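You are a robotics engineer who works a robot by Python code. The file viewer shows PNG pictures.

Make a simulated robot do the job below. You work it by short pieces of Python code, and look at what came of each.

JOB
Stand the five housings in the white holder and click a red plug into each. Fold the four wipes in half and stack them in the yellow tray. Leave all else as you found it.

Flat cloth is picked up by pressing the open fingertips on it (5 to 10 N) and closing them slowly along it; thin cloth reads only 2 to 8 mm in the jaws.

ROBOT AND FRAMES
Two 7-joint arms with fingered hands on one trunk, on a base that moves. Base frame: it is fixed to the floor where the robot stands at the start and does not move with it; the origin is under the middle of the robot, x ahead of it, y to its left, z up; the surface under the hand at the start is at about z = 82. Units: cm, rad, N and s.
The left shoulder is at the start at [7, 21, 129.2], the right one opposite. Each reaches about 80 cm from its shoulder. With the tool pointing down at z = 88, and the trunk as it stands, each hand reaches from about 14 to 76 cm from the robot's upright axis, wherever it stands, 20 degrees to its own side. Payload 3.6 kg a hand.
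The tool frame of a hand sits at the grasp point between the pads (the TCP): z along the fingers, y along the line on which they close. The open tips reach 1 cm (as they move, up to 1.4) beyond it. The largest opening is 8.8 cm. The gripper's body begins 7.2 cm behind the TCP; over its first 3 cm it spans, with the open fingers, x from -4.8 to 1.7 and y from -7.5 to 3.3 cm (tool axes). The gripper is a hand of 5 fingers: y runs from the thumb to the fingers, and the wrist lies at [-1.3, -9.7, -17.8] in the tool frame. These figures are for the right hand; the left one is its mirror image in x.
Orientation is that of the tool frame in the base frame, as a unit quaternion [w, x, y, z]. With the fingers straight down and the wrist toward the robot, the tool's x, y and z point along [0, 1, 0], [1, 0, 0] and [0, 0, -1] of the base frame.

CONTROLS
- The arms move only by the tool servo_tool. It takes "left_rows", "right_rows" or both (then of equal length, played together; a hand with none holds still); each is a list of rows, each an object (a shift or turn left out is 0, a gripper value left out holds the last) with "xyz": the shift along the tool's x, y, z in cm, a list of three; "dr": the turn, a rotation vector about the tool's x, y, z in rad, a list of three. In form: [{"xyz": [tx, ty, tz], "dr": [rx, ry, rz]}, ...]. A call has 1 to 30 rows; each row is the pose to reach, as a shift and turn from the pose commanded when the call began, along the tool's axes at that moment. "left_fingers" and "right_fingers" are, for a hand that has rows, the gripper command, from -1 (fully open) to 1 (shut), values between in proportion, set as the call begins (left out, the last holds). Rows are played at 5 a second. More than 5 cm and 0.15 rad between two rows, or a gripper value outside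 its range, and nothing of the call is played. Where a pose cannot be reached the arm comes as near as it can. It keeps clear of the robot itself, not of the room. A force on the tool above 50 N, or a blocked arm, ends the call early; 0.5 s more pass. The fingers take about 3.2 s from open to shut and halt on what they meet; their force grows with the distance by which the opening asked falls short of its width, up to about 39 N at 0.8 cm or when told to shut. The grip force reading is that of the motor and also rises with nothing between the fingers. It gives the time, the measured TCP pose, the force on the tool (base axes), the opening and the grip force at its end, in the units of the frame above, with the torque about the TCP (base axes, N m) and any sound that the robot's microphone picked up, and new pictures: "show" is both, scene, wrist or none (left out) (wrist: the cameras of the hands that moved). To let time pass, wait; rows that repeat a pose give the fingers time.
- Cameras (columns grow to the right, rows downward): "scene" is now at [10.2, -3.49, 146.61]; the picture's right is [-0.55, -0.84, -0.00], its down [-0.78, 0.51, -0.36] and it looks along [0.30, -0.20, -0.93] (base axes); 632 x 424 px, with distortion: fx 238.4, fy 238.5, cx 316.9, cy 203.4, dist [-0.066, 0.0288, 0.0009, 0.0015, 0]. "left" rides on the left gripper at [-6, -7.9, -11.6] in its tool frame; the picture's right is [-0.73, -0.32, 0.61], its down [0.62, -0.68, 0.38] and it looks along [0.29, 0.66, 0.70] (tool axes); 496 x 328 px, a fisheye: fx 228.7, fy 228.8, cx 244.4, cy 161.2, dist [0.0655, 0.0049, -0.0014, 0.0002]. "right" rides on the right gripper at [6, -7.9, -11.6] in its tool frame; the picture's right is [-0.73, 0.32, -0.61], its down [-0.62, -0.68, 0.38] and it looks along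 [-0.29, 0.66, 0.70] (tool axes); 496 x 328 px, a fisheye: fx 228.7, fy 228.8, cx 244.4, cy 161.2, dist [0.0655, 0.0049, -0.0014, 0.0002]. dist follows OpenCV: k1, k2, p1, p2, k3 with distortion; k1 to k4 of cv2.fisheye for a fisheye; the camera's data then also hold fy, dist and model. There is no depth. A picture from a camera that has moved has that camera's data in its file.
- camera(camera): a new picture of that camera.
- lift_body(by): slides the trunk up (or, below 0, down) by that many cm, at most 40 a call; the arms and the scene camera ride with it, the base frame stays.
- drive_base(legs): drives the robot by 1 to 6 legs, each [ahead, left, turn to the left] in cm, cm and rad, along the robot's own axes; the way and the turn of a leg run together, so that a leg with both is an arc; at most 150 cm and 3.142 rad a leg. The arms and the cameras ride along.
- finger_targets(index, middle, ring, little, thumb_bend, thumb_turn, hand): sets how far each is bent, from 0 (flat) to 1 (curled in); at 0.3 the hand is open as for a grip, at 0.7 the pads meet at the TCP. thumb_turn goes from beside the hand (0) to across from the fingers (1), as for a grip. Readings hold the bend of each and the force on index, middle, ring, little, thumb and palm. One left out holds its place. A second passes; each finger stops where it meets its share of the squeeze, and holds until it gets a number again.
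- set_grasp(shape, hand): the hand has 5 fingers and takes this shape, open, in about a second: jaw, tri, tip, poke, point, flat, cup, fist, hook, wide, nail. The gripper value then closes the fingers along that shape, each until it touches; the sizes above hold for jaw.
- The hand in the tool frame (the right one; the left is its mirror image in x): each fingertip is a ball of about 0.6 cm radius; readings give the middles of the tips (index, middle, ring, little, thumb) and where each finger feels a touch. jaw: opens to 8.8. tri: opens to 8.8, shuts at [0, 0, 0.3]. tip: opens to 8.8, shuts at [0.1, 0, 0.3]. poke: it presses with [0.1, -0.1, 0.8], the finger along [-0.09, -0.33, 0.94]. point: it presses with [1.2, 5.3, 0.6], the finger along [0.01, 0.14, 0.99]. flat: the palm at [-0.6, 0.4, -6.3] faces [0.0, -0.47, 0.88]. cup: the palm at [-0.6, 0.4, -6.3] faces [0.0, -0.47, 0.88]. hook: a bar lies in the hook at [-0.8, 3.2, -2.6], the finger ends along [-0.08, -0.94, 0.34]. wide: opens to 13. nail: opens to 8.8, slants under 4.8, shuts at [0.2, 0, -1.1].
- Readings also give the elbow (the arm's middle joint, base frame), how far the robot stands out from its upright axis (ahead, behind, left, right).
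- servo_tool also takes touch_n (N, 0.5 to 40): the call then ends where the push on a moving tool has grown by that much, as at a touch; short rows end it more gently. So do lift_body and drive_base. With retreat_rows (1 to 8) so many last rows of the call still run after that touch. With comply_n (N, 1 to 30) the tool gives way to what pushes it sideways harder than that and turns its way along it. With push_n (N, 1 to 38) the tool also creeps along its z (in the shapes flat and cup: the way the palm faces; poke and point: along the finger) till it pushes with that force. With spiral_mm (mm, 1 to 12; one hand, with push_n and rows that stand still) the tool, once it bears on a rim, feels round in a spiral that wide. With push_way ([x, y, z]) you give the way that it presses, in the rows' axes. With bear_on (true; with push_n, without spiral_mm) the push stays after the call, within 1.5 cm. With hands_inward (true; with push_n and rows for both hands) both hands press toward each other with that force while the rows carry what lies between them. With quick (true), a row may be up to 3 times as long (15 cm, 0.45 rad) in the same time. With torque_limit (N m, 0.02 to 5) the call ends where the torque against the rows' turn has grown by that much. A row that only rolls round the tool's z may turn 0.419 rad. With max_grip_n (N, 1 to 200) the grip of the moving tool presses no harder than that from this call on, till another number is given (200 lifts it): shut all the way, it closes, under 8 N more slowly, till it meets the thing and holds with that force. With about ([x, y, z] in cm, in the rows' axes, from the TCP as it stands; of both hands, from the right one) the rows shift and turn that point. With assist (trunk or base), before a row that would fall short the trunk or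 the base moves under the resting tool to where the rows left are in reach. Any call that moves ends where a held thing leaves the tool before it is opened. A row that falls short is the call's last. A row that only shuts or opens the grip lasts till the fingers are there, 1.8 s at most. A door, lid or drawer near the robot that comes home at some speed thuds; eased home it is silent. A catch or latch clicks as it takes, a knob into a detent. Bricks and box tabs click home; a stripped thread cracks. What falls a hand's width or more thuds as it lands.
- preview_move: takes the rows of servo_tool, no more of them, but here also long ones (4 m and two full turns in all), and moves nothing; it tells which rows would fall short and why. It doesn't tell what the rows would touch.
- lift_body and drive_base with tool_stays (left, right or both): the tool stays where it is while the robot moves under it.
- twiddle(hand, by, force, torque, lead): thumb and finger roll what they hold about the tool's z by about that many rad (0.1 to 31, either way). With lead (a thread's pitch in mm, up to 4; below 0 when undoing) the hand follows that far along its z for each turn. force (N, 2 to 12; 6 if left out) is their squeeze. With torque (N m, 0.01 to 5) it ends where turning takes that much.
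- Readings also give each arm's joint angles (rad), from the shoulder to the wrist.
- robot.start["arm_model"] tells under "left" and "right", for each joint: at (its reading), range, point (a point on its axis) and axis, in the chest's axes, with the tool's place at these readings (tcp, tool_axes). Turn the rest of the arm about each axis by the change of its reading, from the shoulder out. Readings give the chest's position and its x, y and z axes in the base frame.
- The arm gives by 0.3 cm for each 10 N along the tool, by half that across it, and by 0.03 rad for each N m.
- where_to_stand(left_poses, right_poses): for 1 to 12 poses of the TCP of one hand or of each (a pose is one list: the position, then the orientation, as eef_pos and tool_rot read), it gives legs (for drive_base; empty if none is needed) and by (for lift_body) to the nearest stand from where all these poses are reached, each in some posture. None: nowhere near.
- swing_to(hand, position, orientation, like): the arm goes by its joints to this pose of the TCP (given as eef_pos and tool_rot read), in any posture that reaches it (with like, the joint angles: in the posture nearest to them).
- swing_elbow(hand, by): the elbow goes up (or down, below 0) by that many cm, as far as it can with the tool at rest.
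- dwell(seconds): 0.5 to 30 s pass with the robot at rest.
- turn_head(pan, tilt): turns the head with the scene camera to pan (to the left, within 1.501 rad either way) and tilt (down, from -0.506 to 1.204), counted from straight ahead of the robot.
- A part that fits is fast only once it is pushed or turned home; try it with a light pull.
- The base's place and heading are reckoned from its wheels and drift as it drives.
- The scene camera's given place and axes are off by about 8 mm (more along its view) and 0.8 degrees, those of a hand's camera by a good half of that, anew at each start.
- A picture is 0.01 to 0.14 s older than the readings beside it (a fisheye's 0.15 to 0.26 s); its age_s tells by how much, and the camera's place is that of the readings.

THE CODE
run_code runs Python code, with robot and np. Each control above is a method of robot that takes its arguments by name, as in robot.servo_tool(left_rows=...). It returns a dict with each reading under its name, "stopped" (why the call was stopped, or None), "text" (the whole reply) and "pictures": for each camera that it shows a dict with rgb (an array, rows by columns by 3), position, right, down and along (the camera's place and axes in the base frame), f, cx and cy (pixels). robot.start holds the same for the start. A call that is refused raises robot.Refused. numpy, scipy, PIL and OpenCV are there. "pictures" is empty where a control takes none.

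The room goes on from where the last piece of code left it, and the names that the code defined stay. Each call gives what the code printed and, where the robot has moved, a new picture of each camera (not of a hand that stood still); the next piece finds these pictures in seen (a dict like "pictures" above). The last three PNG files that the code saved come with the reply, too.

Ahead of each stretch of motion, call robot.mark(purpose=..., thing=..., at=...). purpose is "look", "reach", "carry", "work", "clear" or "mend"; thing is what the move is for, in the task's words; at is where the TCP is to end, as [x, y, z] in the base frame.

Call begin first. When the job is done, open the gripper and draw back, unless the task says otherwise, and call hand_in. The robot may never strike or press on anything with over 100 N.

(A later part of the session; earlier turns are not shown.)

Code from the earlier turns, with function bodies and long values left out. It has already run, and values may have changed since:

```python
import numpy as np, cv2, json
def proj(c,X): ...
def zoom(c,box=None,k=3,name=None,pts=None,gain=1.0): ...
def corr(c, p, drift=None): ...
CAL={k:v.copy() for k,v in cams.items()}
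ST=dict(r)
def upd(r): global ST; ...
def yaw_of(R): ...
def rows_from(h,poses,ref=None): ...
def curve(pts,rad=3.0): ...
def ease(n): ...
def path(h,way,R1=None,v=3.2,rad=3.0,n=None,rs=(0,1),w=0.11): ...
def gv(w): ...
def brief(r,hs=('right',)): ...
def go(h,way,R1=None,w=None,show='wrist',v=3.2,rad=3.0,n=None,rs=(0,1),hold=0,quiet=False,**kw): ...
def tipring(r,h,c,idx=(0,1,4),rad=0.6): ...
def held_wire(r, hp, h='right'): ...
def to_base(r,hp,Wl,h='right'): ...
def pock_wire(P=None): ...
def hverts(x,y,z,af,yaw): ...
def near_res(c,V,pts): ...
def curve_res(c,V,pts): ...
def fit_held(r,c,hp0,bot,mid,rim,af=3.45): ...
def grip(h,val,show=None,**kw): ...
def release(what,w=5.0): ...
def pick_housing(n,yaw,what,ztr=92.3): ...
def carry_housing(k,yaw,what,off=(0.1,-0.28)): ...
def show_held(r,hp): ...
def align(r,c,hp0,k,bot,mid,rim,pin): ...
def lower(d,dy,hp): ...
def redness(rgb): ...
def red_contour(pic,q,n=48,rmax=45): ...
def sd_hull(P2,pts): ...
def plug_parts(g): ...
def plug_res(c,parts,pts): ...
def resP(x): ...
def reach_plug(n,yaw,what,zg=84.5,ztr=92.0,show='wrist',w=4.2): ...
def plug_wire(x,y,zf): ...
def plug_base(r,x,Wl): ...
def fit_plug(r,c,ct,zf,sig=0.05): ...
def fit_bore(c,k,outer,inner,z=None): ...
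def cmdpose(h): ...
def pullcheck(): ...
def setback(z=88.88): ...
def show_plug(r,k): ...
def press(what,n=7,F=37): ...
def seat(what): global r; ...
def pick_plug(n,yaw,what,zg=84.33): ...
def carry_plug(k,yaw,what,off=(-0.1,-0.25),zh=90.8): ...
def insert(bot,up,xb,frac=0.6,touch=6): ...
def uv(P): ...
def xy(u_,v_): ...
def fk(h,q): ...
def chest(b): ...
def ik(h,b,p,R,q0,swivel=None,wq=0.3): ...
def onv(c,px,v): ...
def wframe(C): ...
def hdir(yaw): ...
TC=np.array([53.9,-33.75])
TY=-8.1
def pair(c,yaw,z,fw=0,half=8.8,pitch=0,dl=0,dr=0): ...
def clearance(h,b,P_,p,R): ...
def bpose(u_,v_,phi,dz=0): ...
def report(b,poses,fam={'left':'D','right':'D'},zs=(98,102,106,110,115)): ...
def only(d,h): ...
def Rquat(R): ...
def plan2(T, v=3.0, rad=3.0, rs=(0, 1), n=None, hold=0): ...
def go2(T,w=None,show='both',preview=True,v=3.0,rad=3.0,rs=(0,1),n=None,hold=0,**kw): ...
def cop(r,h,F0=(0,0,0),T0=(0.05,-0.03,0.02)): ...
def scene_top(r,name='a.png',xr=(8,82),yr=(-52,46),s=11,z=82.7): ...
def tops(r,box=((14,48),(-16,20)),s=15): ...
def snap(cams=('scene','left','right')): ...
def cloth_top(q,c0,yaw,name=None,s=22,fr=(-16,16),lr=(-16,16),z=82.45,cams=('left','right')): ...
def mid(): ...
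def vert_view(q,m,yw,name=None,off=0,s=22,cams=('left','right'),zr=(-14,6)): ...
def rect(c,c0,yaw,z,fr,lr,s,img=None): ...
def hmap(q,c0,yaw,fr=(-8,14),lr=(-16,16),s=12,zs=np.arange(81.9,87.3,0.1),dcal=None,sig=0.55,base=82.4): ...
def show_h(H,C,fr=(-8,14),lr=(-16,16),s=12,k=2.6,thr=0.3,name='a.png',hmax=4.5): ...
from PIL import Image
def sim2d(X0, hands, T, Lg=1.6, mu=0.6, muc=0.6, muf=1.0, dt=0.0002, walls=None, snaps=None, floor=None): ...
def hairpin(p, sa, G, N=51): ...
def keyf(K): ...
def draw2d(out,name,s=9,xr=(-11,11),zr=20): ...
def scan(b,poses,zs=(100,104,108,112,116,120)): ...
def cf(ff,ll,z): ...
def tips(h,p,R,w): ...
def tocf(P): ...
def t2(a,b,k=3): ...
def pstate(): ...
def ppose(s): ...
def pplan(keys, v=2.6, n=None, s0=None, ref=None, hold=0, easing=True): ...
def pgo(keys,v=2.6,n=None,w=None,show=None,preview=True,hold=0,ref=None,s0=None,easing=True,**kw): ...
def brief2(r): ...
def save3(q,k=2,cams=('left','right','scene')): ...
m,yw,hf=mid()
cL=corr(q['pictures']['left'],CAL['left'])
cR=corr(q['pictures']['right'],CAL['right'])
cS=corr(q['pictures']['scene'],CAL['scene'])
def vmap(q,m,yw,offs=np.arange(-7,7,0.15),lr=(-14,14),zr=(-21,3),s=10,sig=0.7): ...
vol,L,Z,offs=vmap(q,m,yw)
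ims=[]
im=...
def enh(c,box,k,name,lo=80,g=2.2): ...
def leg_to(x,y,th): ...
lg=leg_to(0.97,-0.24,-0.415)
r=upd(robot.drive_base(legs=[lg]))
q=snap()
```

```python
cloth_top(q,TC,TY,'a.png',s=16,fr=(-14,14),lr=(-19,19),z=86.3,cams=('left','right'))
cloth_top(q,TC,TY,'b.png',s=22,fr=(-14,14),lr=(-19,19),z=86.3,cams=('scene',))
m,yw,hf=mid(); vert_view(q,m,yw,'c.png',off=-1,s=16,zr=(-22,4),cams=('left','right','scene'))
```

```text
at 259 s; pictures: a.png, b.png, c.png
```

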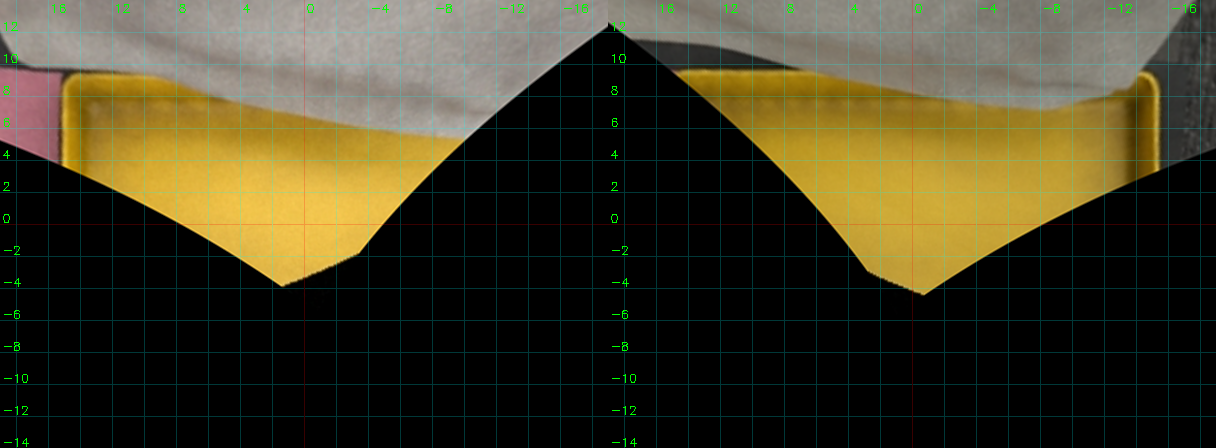

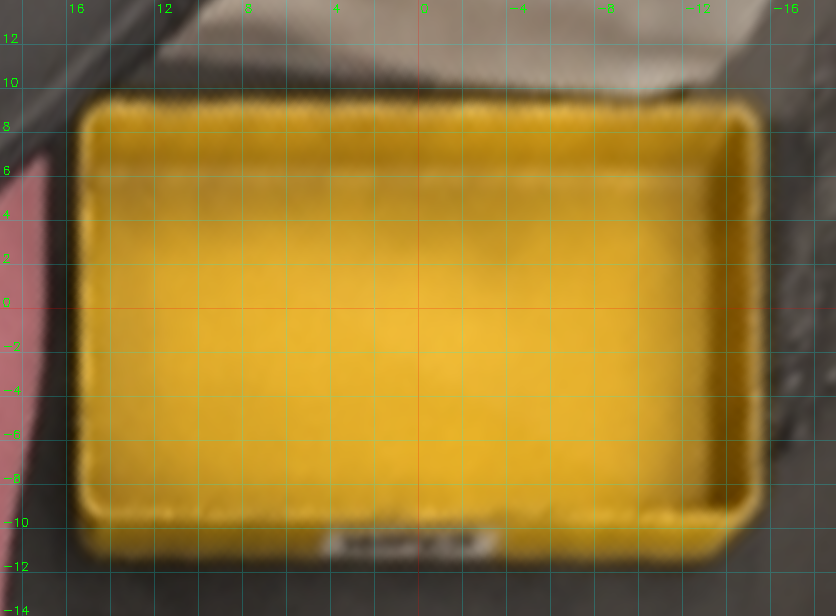

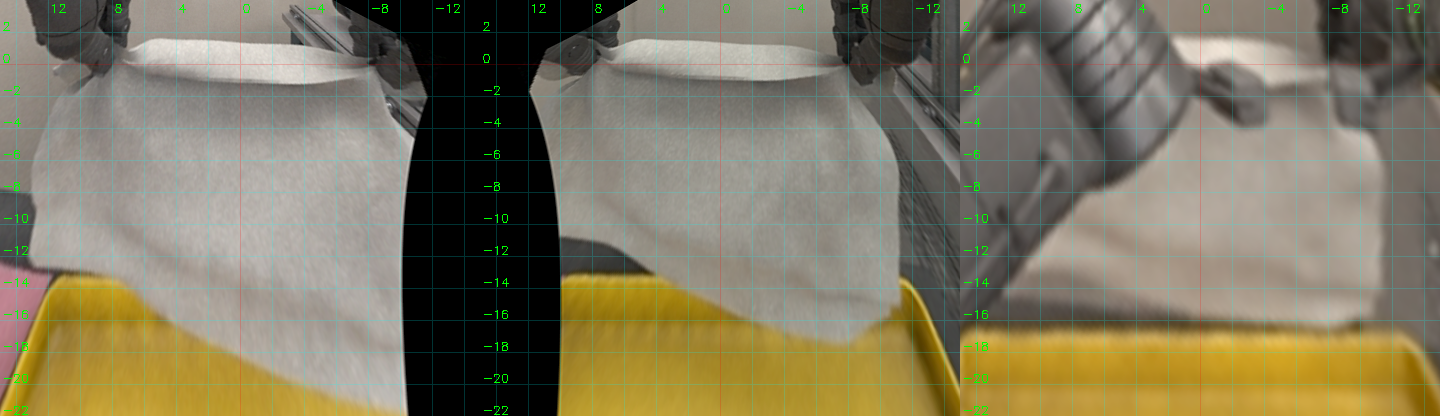

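```python
TC=np.array(TC,float); fT,lT=hdir(TY); TC2=TC+lT*(-0.15)+fT*0.05
def tc(ff,ll=0.0): return TC2+fT*ff+lT*ll
ZF=82.8
robot.mark(purpose='carry',thing='white wipe',at=[float(v) for v in np.r_[tc(-5,-9.9),ZF+7.5]])
r=upd(robot.swing_elbow(hand='right',by=-1.5)); 
r=upd(robot.lift_body(by=-5.5)); brief2(r)
K=[dict(c=tc(6.8,-0.9),z=ZF+16.3,yaw=TY+1.5,pitch=17,dz=-0.5,ol=0,or_=0),dict(c=tc(4.3,-0.9),z=ZF+14.6,pitch=16),dict(c=tc(0.8,-0.9),z=ZF+12.8,yaw=TY+1,pitch=15),dict(c=tc(-3,-0.9),z=ZF+10,pitch=14),dict(c=tc(-5,-0.9),z=ZF+7.6,pitch=13)]
a,st=pplan(K,v=1.5); print(len(st)); t=robot.preview_move(**a)['text']; print(t[:1500])
```

```text
t 261.3 stopped: None | state [60.2, -34.5, 102.5, -8.1, 20.0, 9.0, 0.2, -0.4, -0.1]
  left [61.47, -25.54, 102.7] F [-1.3, -0.1, -0.8] T [-0.01, -0.17, 0.08] w 0.0 g 24.9 j4 1.35 j6 -1.36 elbow uv [32.7, 12.2, 108.3]
  right [58.93, -43.37, 102.23] F [-0.3, 0.5, -1.1] T [-0.03, -0.1, 0.0] w 0.0 g 25.1 j4 1.34 j6 -0.92 elbow uv [24.0, -32.5, 108.5]
  >> robot x, y, heading: [1.47, -0.12, -0.419]
  >> chest position: [1.79, -0.21, 129.72]
18
every row is in reach
left fingertips at the last pose, as now bent (base frame): [[50.5, -25.7, 89.6], [50.4, -24.2, 89.5], [50.2, -22.7, 89.8], [50.2, -21.4, 90.9], [49.4, -25.0, 89.5]]
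right fingertips at the last pose, as now bent (base frame): [[48.2, -42.5, 90.6], [48.0, -44.1, 90.5], [47.3, -45.3, 90.8], [47.1, -46.6, 91.8], [47.1, -42.9, 90.4]]
at 261 s; pictures: scene, right, left
```

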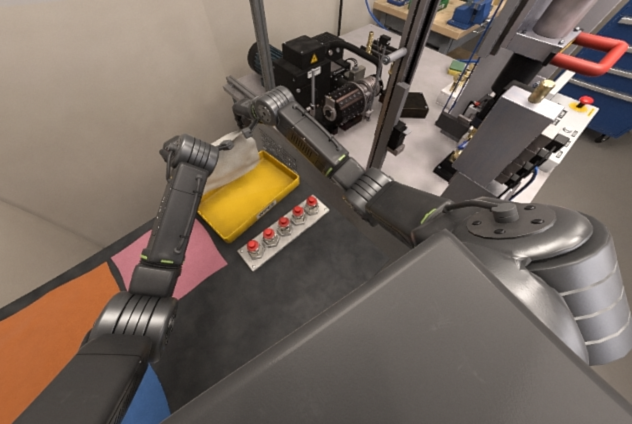

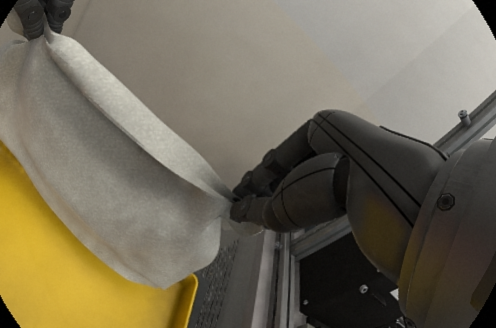

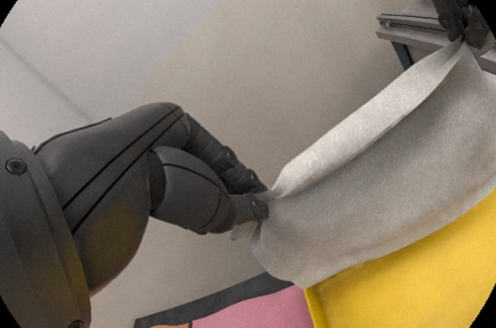

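```python
robot.mark(purpose='work',thing='white wipe',at=[float(v) for v in np.r_[tc(-5,-9.9),ZF+8.1]])
r=pgo(K,v=1.5)
q=snap(); save3(q,cams=('left','right'))
cloth_top(q,TC2,TY,'b.png',s=26,fr=(-14,14),lr=(-19,19),z=ZF+0.2,cams=('scene',))
```

```text
t 266.1 stopped: None | state [48.9, -34.0, 90.4, -7.0, 13.1, 9.1, -0.5, -0.1, 0.1]
  left [49.97, -24.97, 89.89] F [-0.5, -0.5, -0.5] T [-0.02, -0.09, 0.04] w 0.0 g 24.6 j4 1.39 j6 -1.41 elbow uv [27.1, 13.3, 103.6]
  right [47.74, -43.02, 90.91] F [0.0, 0.5, -0.9] T [0.02, -0.09, 0.0] w 0.0 g 24.7 j4 1.55 j6 -0.86 elbow uv [14.1, -35.3, 103.8]
  >> robot x, y, heading: [1.47, -0.12, -0.419]
  >> chest position: [1.68, -0.2, 129.73]
at 266 s; pictures: scene, right, left, left_o.png, right_o.png, b.png
```

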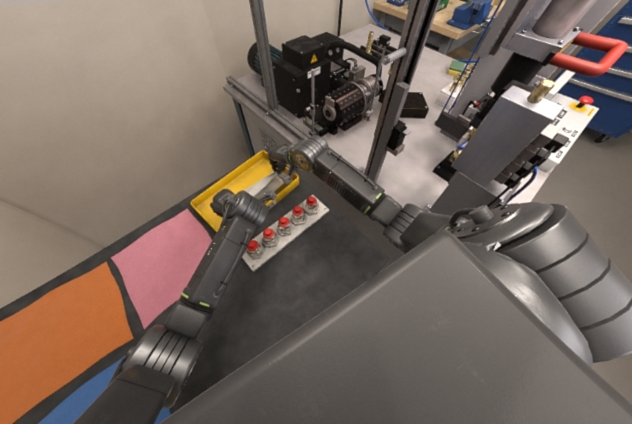

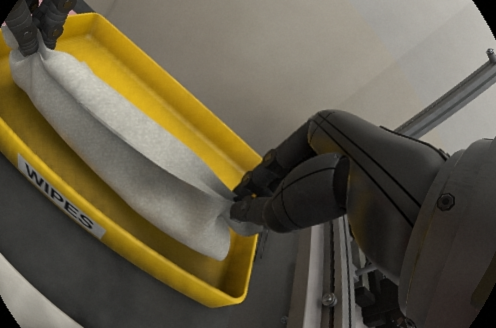

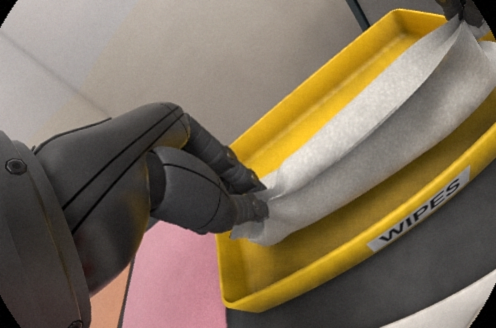

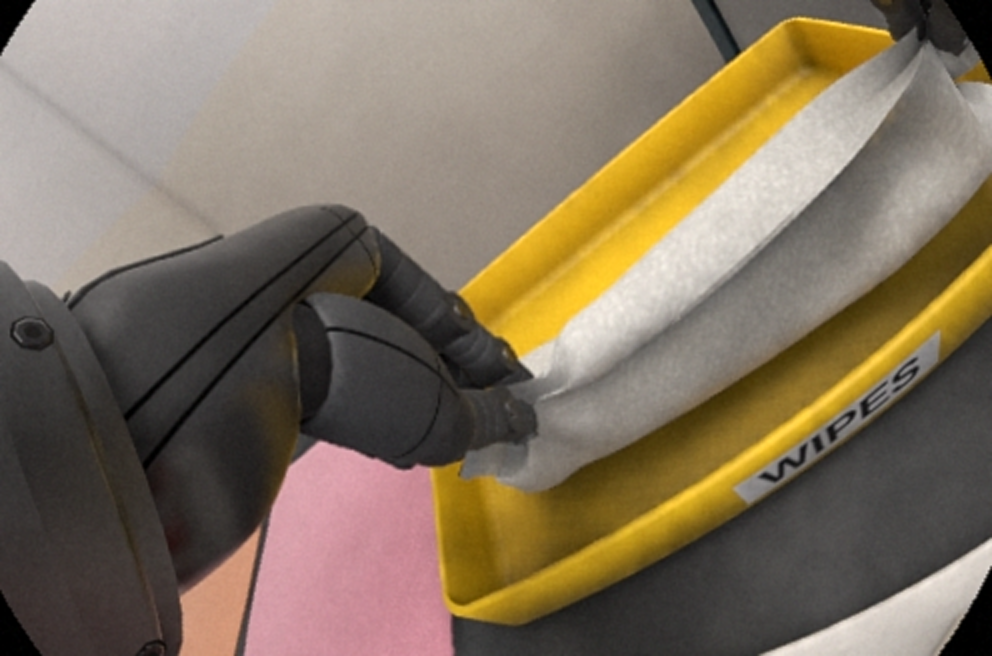

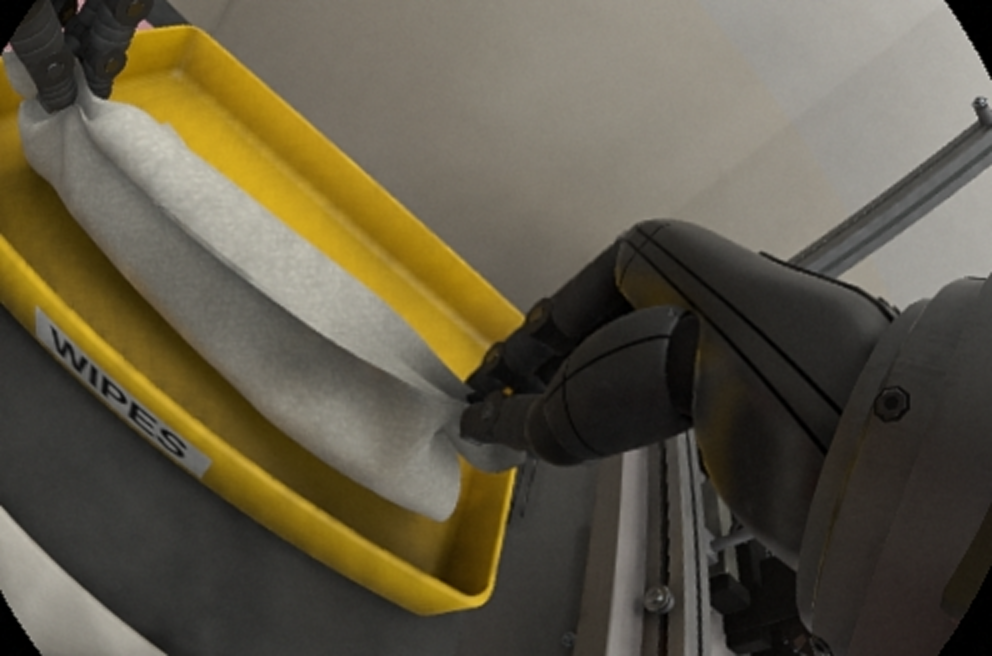

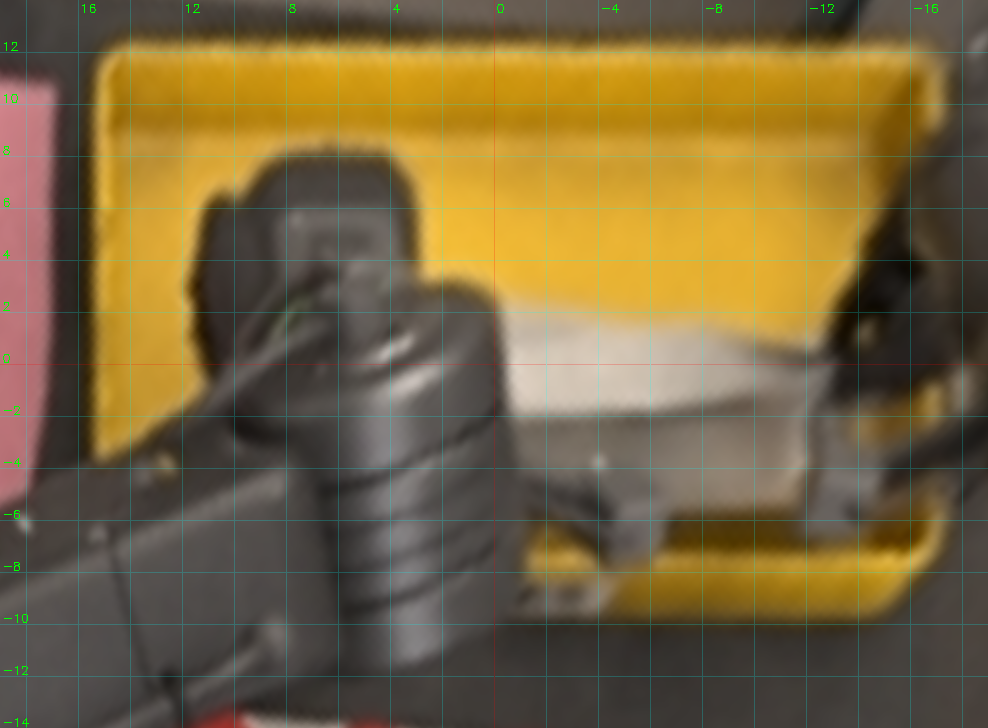

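```python
cloth_top(q,TC2,TY,'a.png',s=20,fr=(-12,14),lr=(-17,17),z=ZF+0.2,cams=('left','right'))
cL=corr(q['pictures']['left'],CAL['left']); cR=corr(q['pictures']['right'],CAL['right']); cS=corr(q['pictures']['scene'],CAL['scene'])
zoom(cR,(0,0,130,110),7,'b.png',gain=1.3); zoom(cL,(210,140,340,260),7,'c.png')
```

```text
at 266 s; pictures: a.png, b.png, c.png
```

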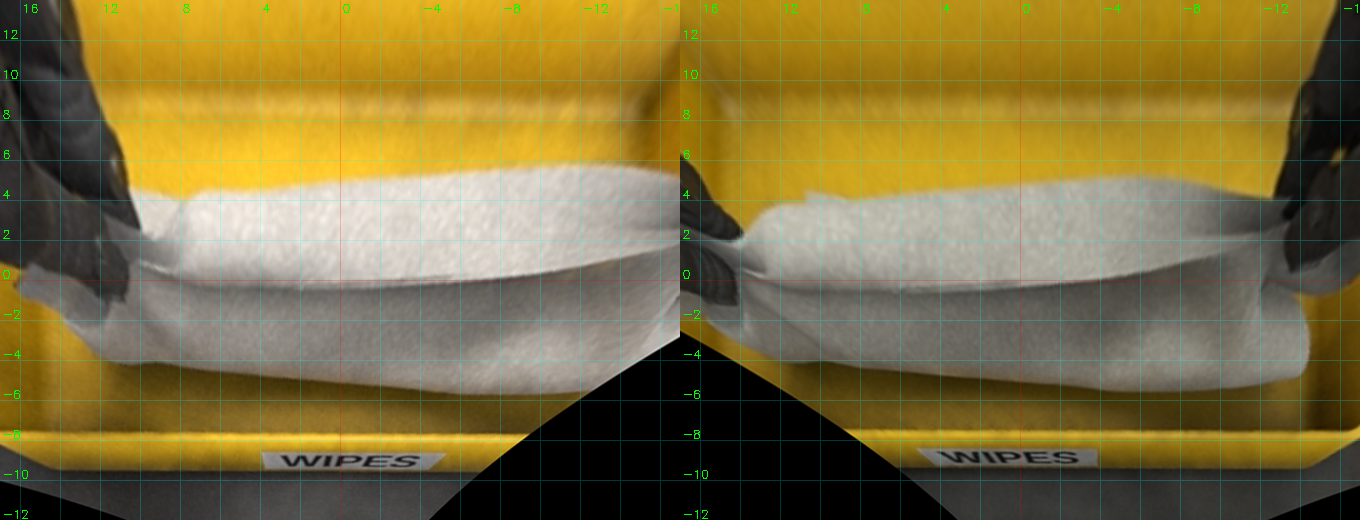

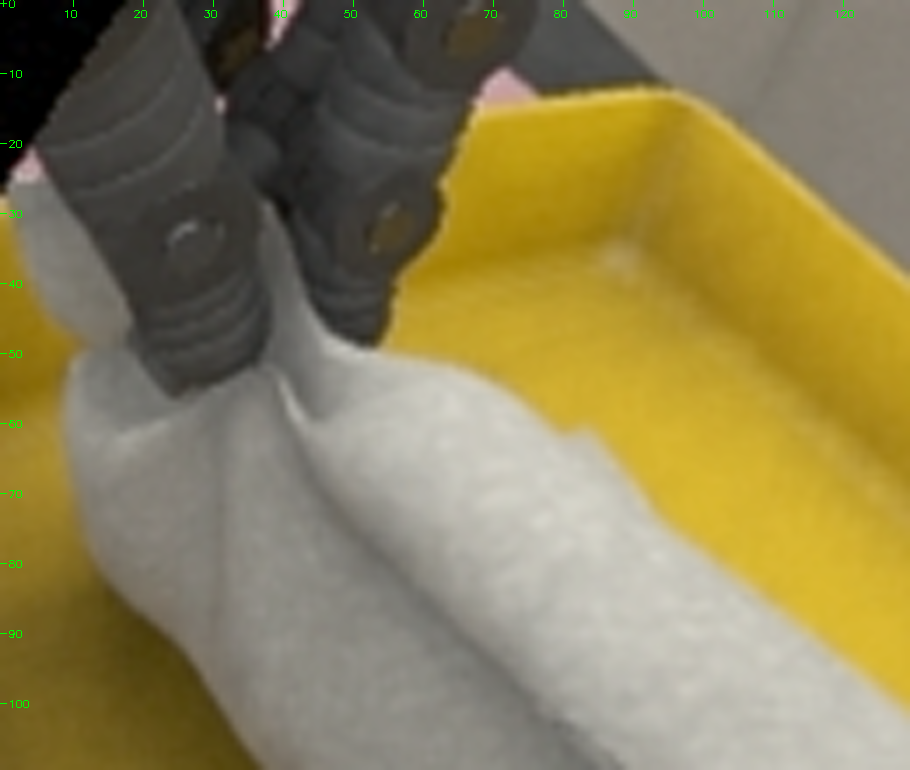

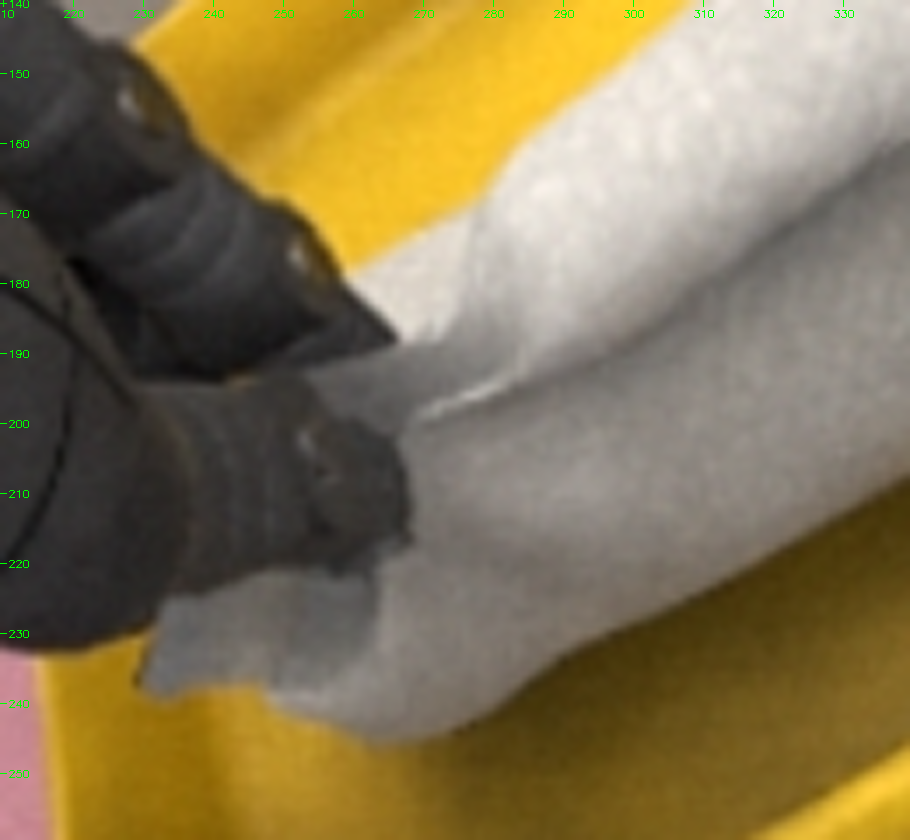

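```python
acc=np.mean([robot.camera(camera='scene')['pictures']['scene']['rgb'].astype(np.float32) for i in range(4)],0)
c2=dict(cS); c2['rgb']=acc.astype(np.uint8)
zoom(c2,(215,145,305,225),12,'b.png')
qq={'pictures':{'scene':dict(q['pictures']['scene'])}}; qq['pictures']['scene']['rgb']=np.clip((acc-70)*1.7,0,255).astype(np.uint8)
cloth_top(qq,TC2,TY,'a.png',s=45,fr=(-8,8),lr=(-16,4),z=ZF+0.2,cams=('scene',))
print(cS['position'], (np.array(cS['position'][:2])-TC2)@fT,(np.array(cS['position'][:2])-TC2)@lT)
for c in (cL,cR): print((np.array(c['position'][:2])-TC2)@fT,(np.array(c['position'][:2])-TC2)@lT,c['position'][2]-ZF)
```

```text
[ 10.333  -9.207 148.719] -46.6403990892428 18.30943749323452
-15.185124735460269 2.238488930927942 16.608697833663996
-15.528269199483892 -3.8857048535243597 17.578800415140847
at 266 s; pictures: b.png, a.png
```

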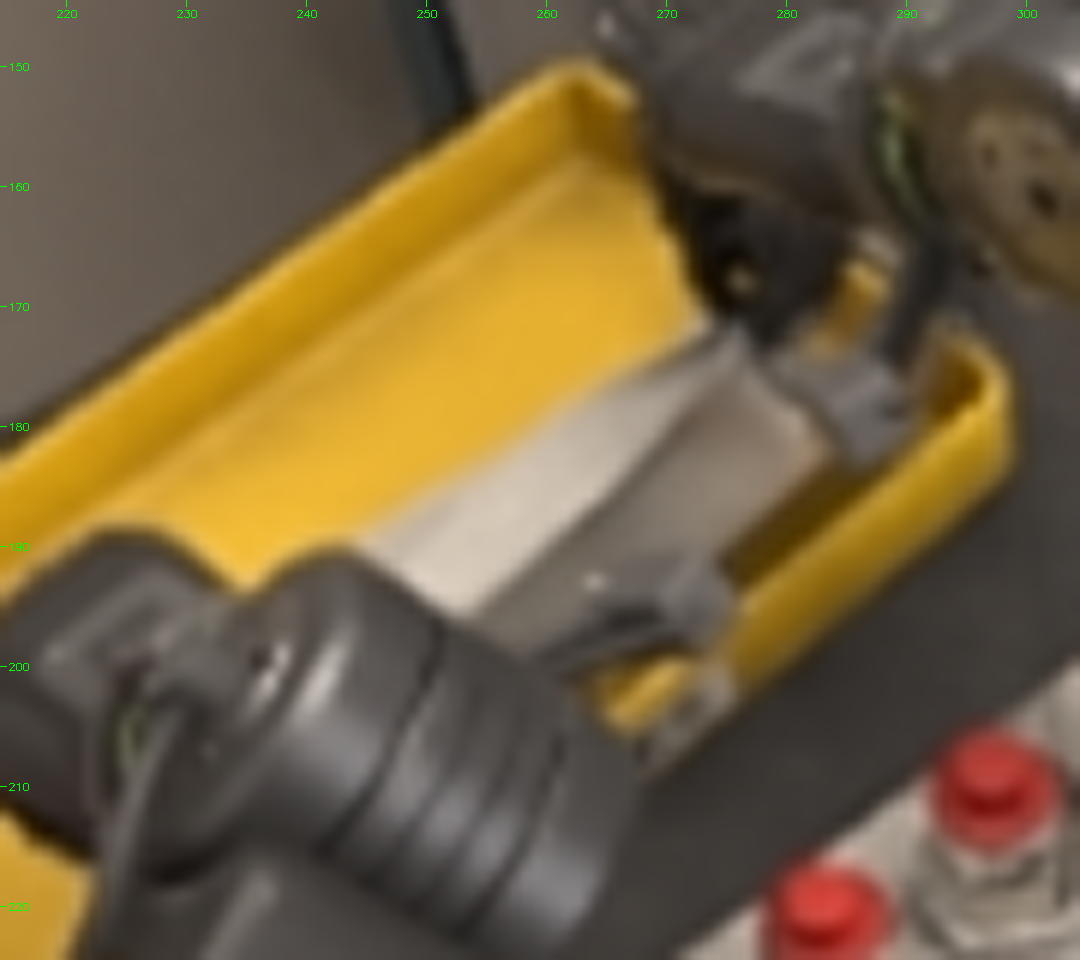

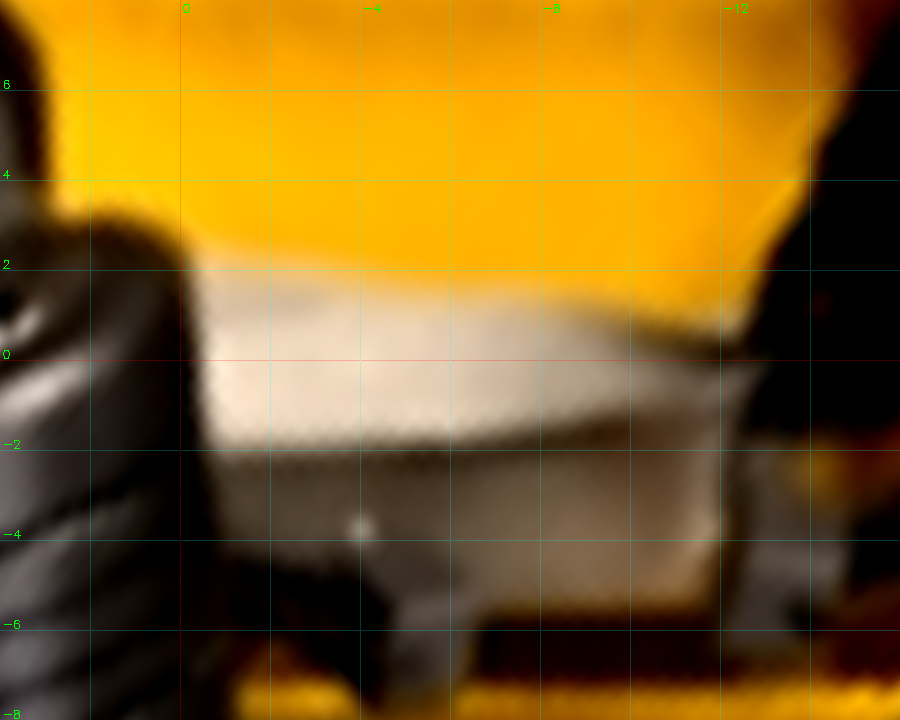

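```python
robot.mark(purpose='work',thing='white wipe',at=[float(v) for v in np.r_[tc(-7,-9.9),ZF+5.2]])
r=pgo([dict(c=tc(-7.0,-0.9),z=ZF+5.2,pitch=15,dz=-0.2)],v=1.3)
q=snap(); save3(q,cams=('left','right'))
cloth_top(q,TC2,TY,'a.png',s=16,fr=(-12,12),lr=(-17,17),z=ZF+0.2,cams=('left','right','scene'))
```

```text
t 267.7 stopped: None | state [46.9, -33.8, 88.0, -7.1, 14.8, 9.1, -0.2, -0.1, 0.0]
  left [47.99, -24.8, 87.79] F [-1.0, -1.0, -0.3] T [0.05, -0.09, 0.09] w 0.0 g 25.2 j4 1.37 j6 -1.41 elbow uv [26.3, 13.8, 103.1]
  right [45.74, -42.89, 88.21] F [0.2, 0.4, -1.2] T [0.04, -0.09, 0.03] w 0.0 g 24.9 j4 1.56 j6 -0.75 elbow uv [11.5, -35.3, 103.1]
  >> robot x, y, heading: [1.47, -0.12, -0.419]
  >> chest position: [1.66, -0.21, 129.72]
at 268 s; pictures: scene, right, left, left_o.png, right_o.png, a.png
```

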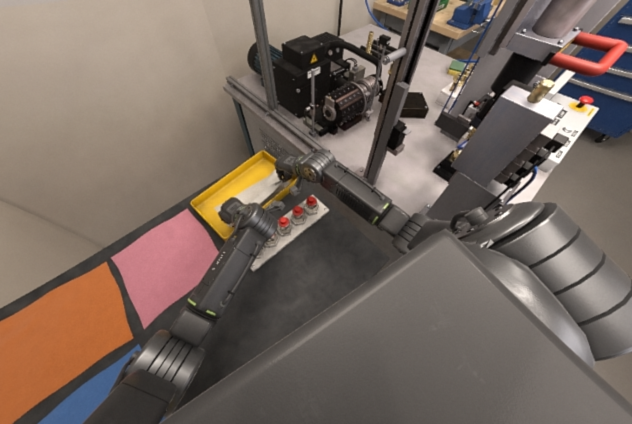

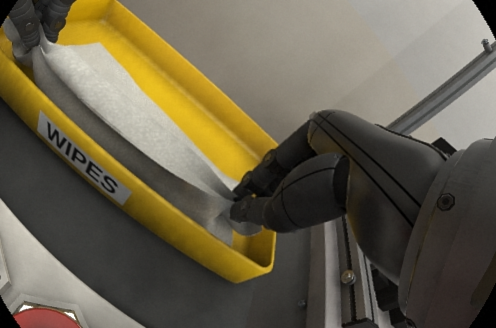

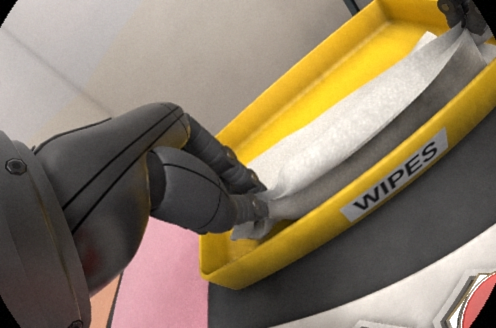

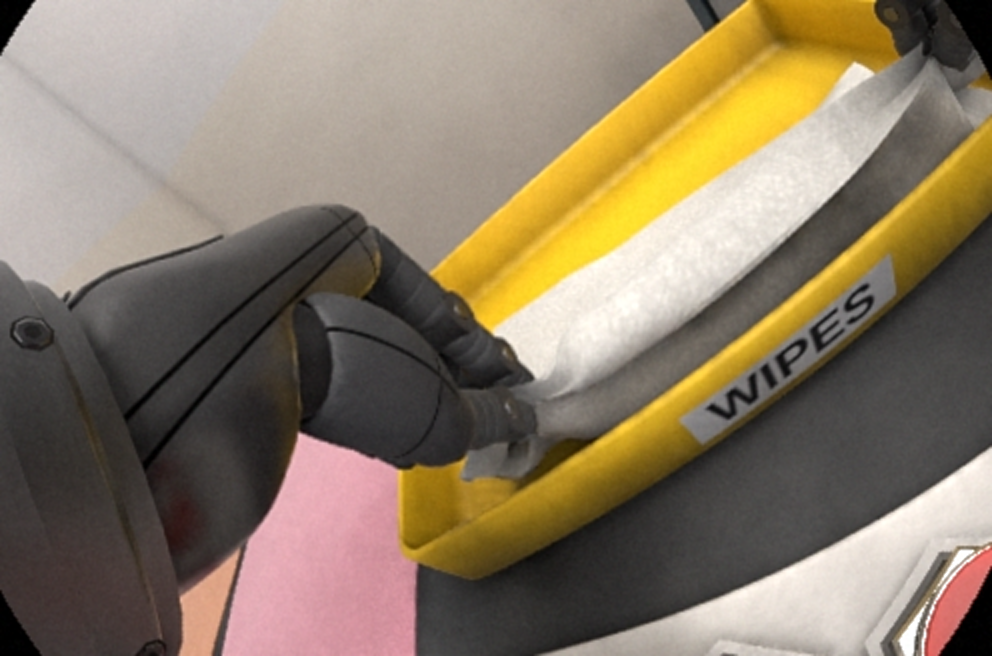

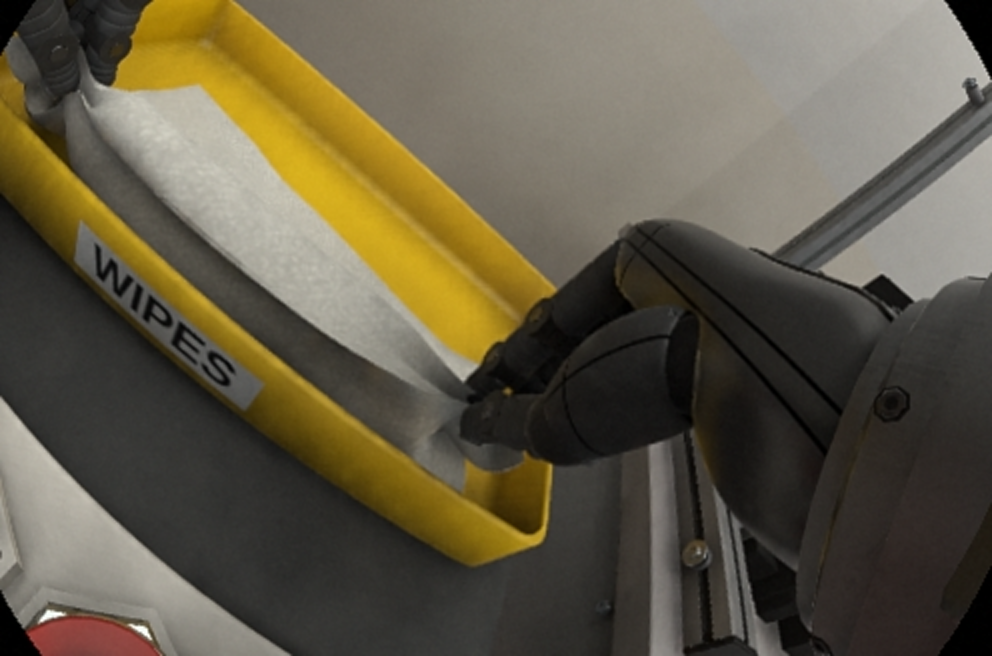

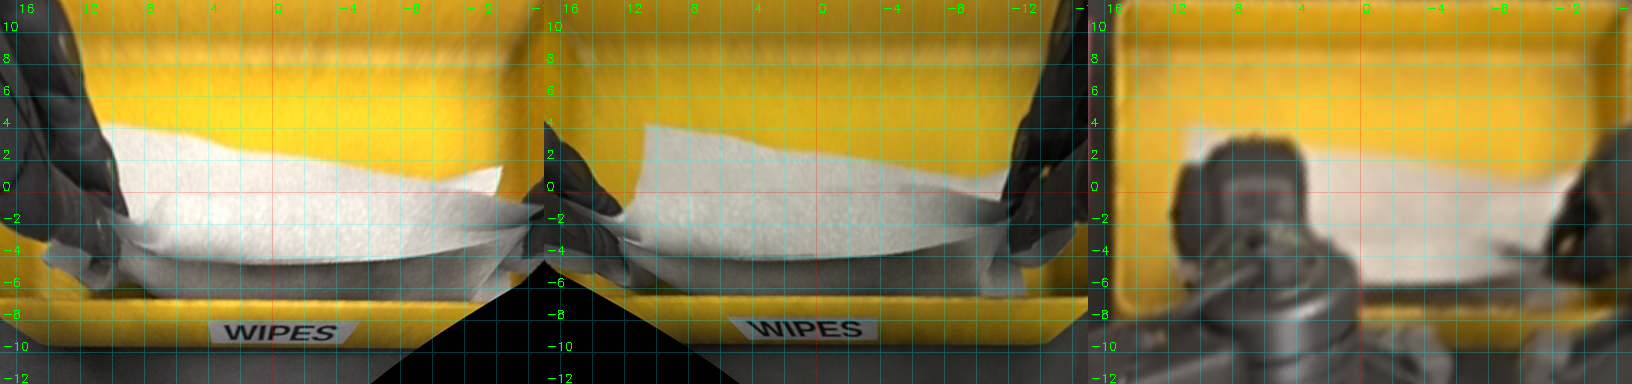

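```python
robot.mark(purpose='mend',thing='white wipe',at=[float(v) for v in np.r_[tc(-2.4,-9.9),ZF+7]])
K=[dict(c=tc(-3.5,-0.9),z=ZF+9.0,pitch=16,dz=0),dict(c=tc(1.0,-0.8),z=ZF+14.0,pitch=18,dz=0.4),dict(c=tc(5,-0.7),z=ZF+16.0,yaw=TY+2),dict(c=tc(8.6,-0.7),z=ZF+15.4,dz=0.45)]
r=pgo(K,v=2.4)
K=[dict(c=tc(7,-0.7),z=ZF+14.2,pitch=17),dict(c=tc(3.6,-0.7),z=ZF+12.3,pitch=16,dz=0.35),dict(c=tc(0,-0.7),z=ZF+9.6,pitch=15,dz=0.2,yaw=TY+2.5),dict(c=tc(-2.4,-0.7),z=ZF+7.0,pitch=14,dz=0,yaw=TY+3)]
r=pgo(K,v=1.6)
q=snap(); save3(q,cams=('left','right'))
cloth_top(q,TC2,TY,'a.png',s=16,fr=(-12,12),lr=(-17,17),z=ZF+0.2,cams=('left','right','scene'))
```

```text
t 270.7 stopped: None | state [62.4, -35.8, 98.2, -6.1, 18.2, 9.1, 0.4, -0.1, -0.1]
  left [63.35, -26.71, 98.68] F [-0.8, -1.6, -0.3] T [0.02, -0.02, 0.09] w 0.0 g 25.3 j4 1.10 j6 -1.31 elbow uv [35.9, 12.5, 111.7]
  right [61.41, -44.86, 97.82] F [-0.4, 1.2, -1.4] T [0.0, -0.18, 0.03] w 0.0 g 25.1 j4 1.03 j6 -0.75 elbow uv [26.3, -31.5, 110.3]
  >> robot x, y, heading: [1.46, -0.12, -0.419]
  >> chest position: [1.81, -0.22, 129.65]
t 274.0 stopped: None | state [51.4, -34.3, 89.8, -5.2, 13.9, 9.1, -0.0, 0.4, 0.4]
  left [52.24, -25.2, 89.79] F [-1.1, -0.9, -0.1] T [0.05, -0.08, 0.08] w 0.0 g 24.9 j4 1.30 j6 -1.41 elbow uv [29.7, 13.6, 105.3]
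  right [50.58, -43.37, 89.81] F [0.0, 0.4, -0.7] T [0.05, -0.08, 0.03] w 0.0 g 25.3 j4 1.39 j6 -0.78 elbow uv [16.6, -34.5, 104.6]
  >> robot x, y, heading: [1.47, -0.12, -0.419]
  >> chest position: [1.7, -0.21, 129.74]
at 274 s; pictures: scene, right, left, left_o.png, right_o.png, a.png
```

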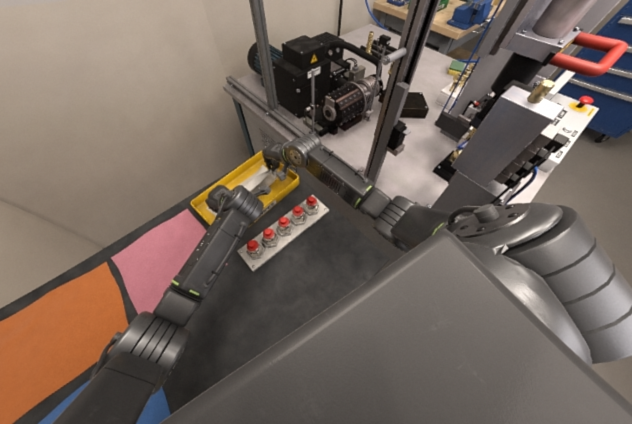

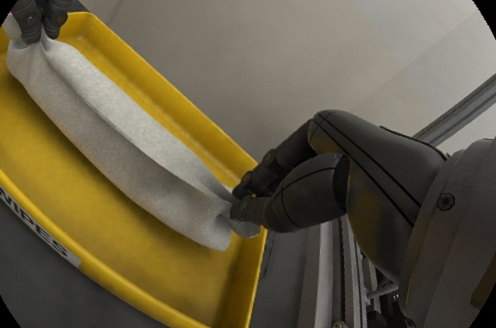

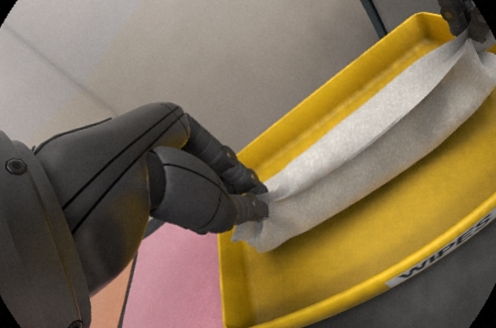

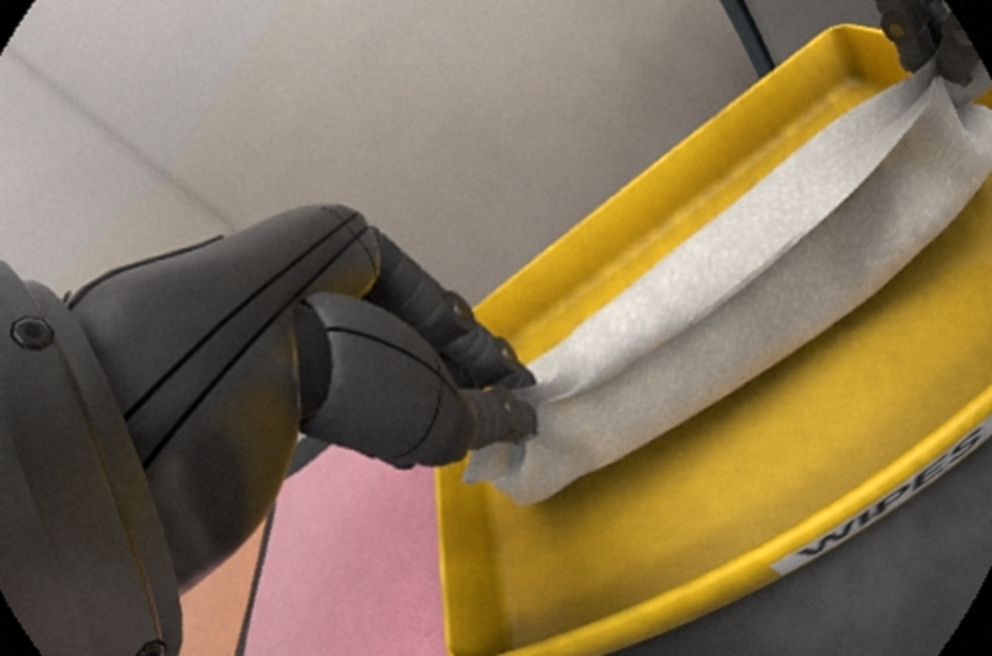

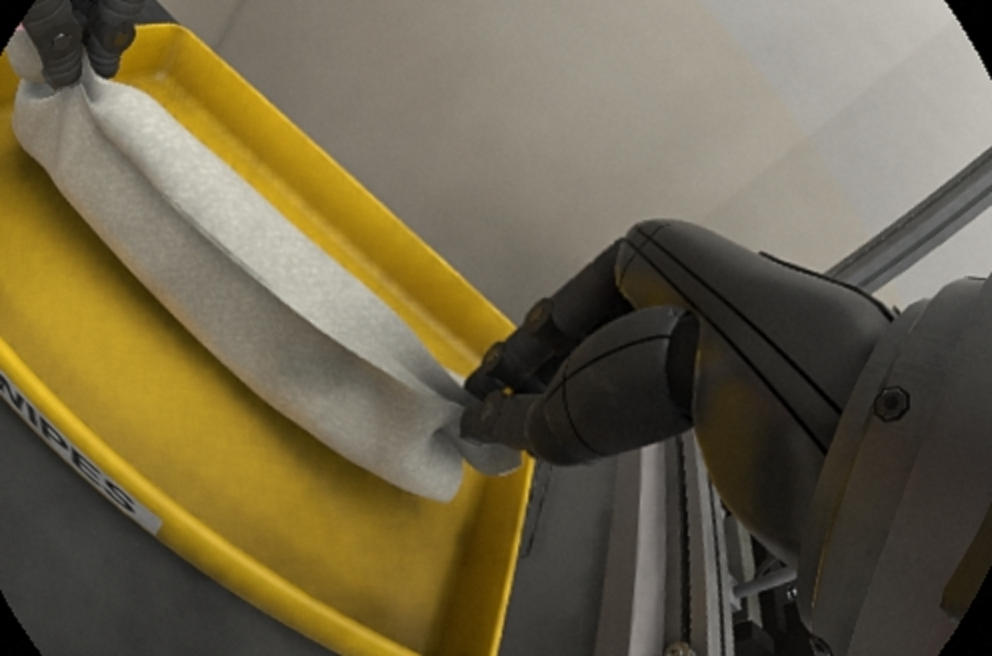

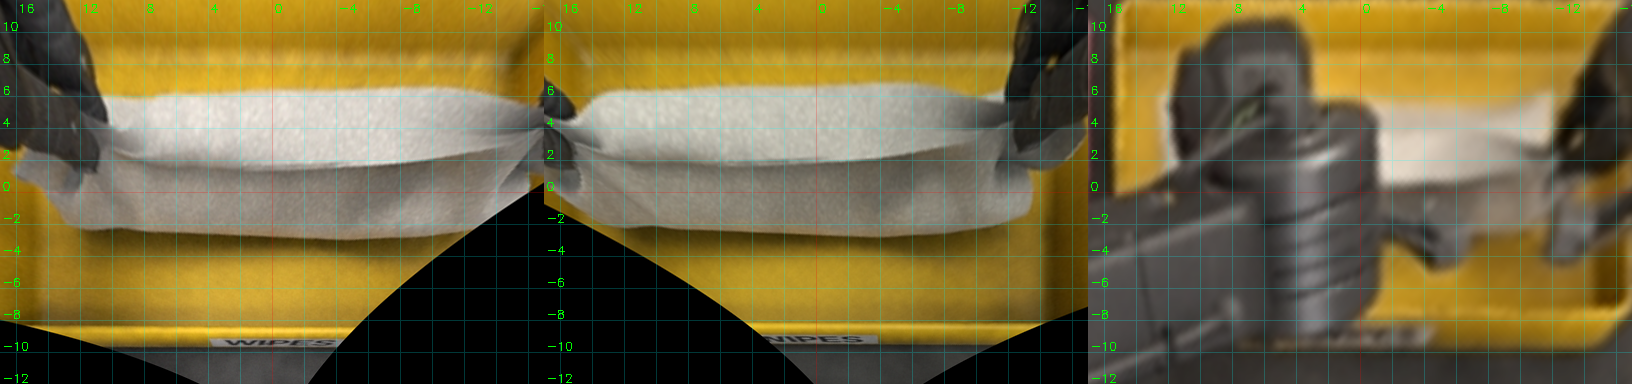

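```python
robot.mark(purpose='work',thing='white wipe',at=[float(v) for v in np.r_[tc(3,-9.8),ZF+1.6]])
K=[dict(c=tc(0.8,-0.7),z=ZF+6.3,pitch=15,yaw=TY+2),dict(c=tc(4.2,-0.7),z=ZF+4.4,pitch=14,yaw=TY+1),dict(c=tc(3.7,-0.7),z=ZF+2.8,pitch=9),dict(c=tc(3.0,-0.7),z=ZF+1.6,pitch=2,ol=0,or_=0)]
r=pgo(K,v=1.8)
q=snap(); save3(q,cams=('left','right'))
cloth_top(q,TC2,TY,'a.png',s=16,fr=(-12,12),lr=(-17,17),z=ZF+0.3,cams=('left','right','scene'))
```

```text
t 276.5 stopped: None | state [56.8, -35.1, 84.4, -7.0, 2.2, 9.1, 0.0, -0.4, -0.2]
  left [57.92, -26.05, 84.45] F [-0.2, -0.5, 1.9] T [0.03, -0.07, 0.02] w 0.0 g 25.2 j4 0.78 j6 -1.09 elbow uv [34.7, 10.8, 110.9]
  right [55.7, -44.09, 84.39] F [0.3, 0.7, 0.4] T [0.04, 0.0, -0.01] w 0.0 g 25.1 j4 0.75 j6 -0.74 elbow uv [25.8, -30.1, 109.1]
  >> robot x, y, heading: [1.47, -0.12, -0.419]
  >> chest position: [1.78, -0.2, 129.67]
at 277 s; pictures: scene, right, left, left_o.png, right_o.png, a.png
```

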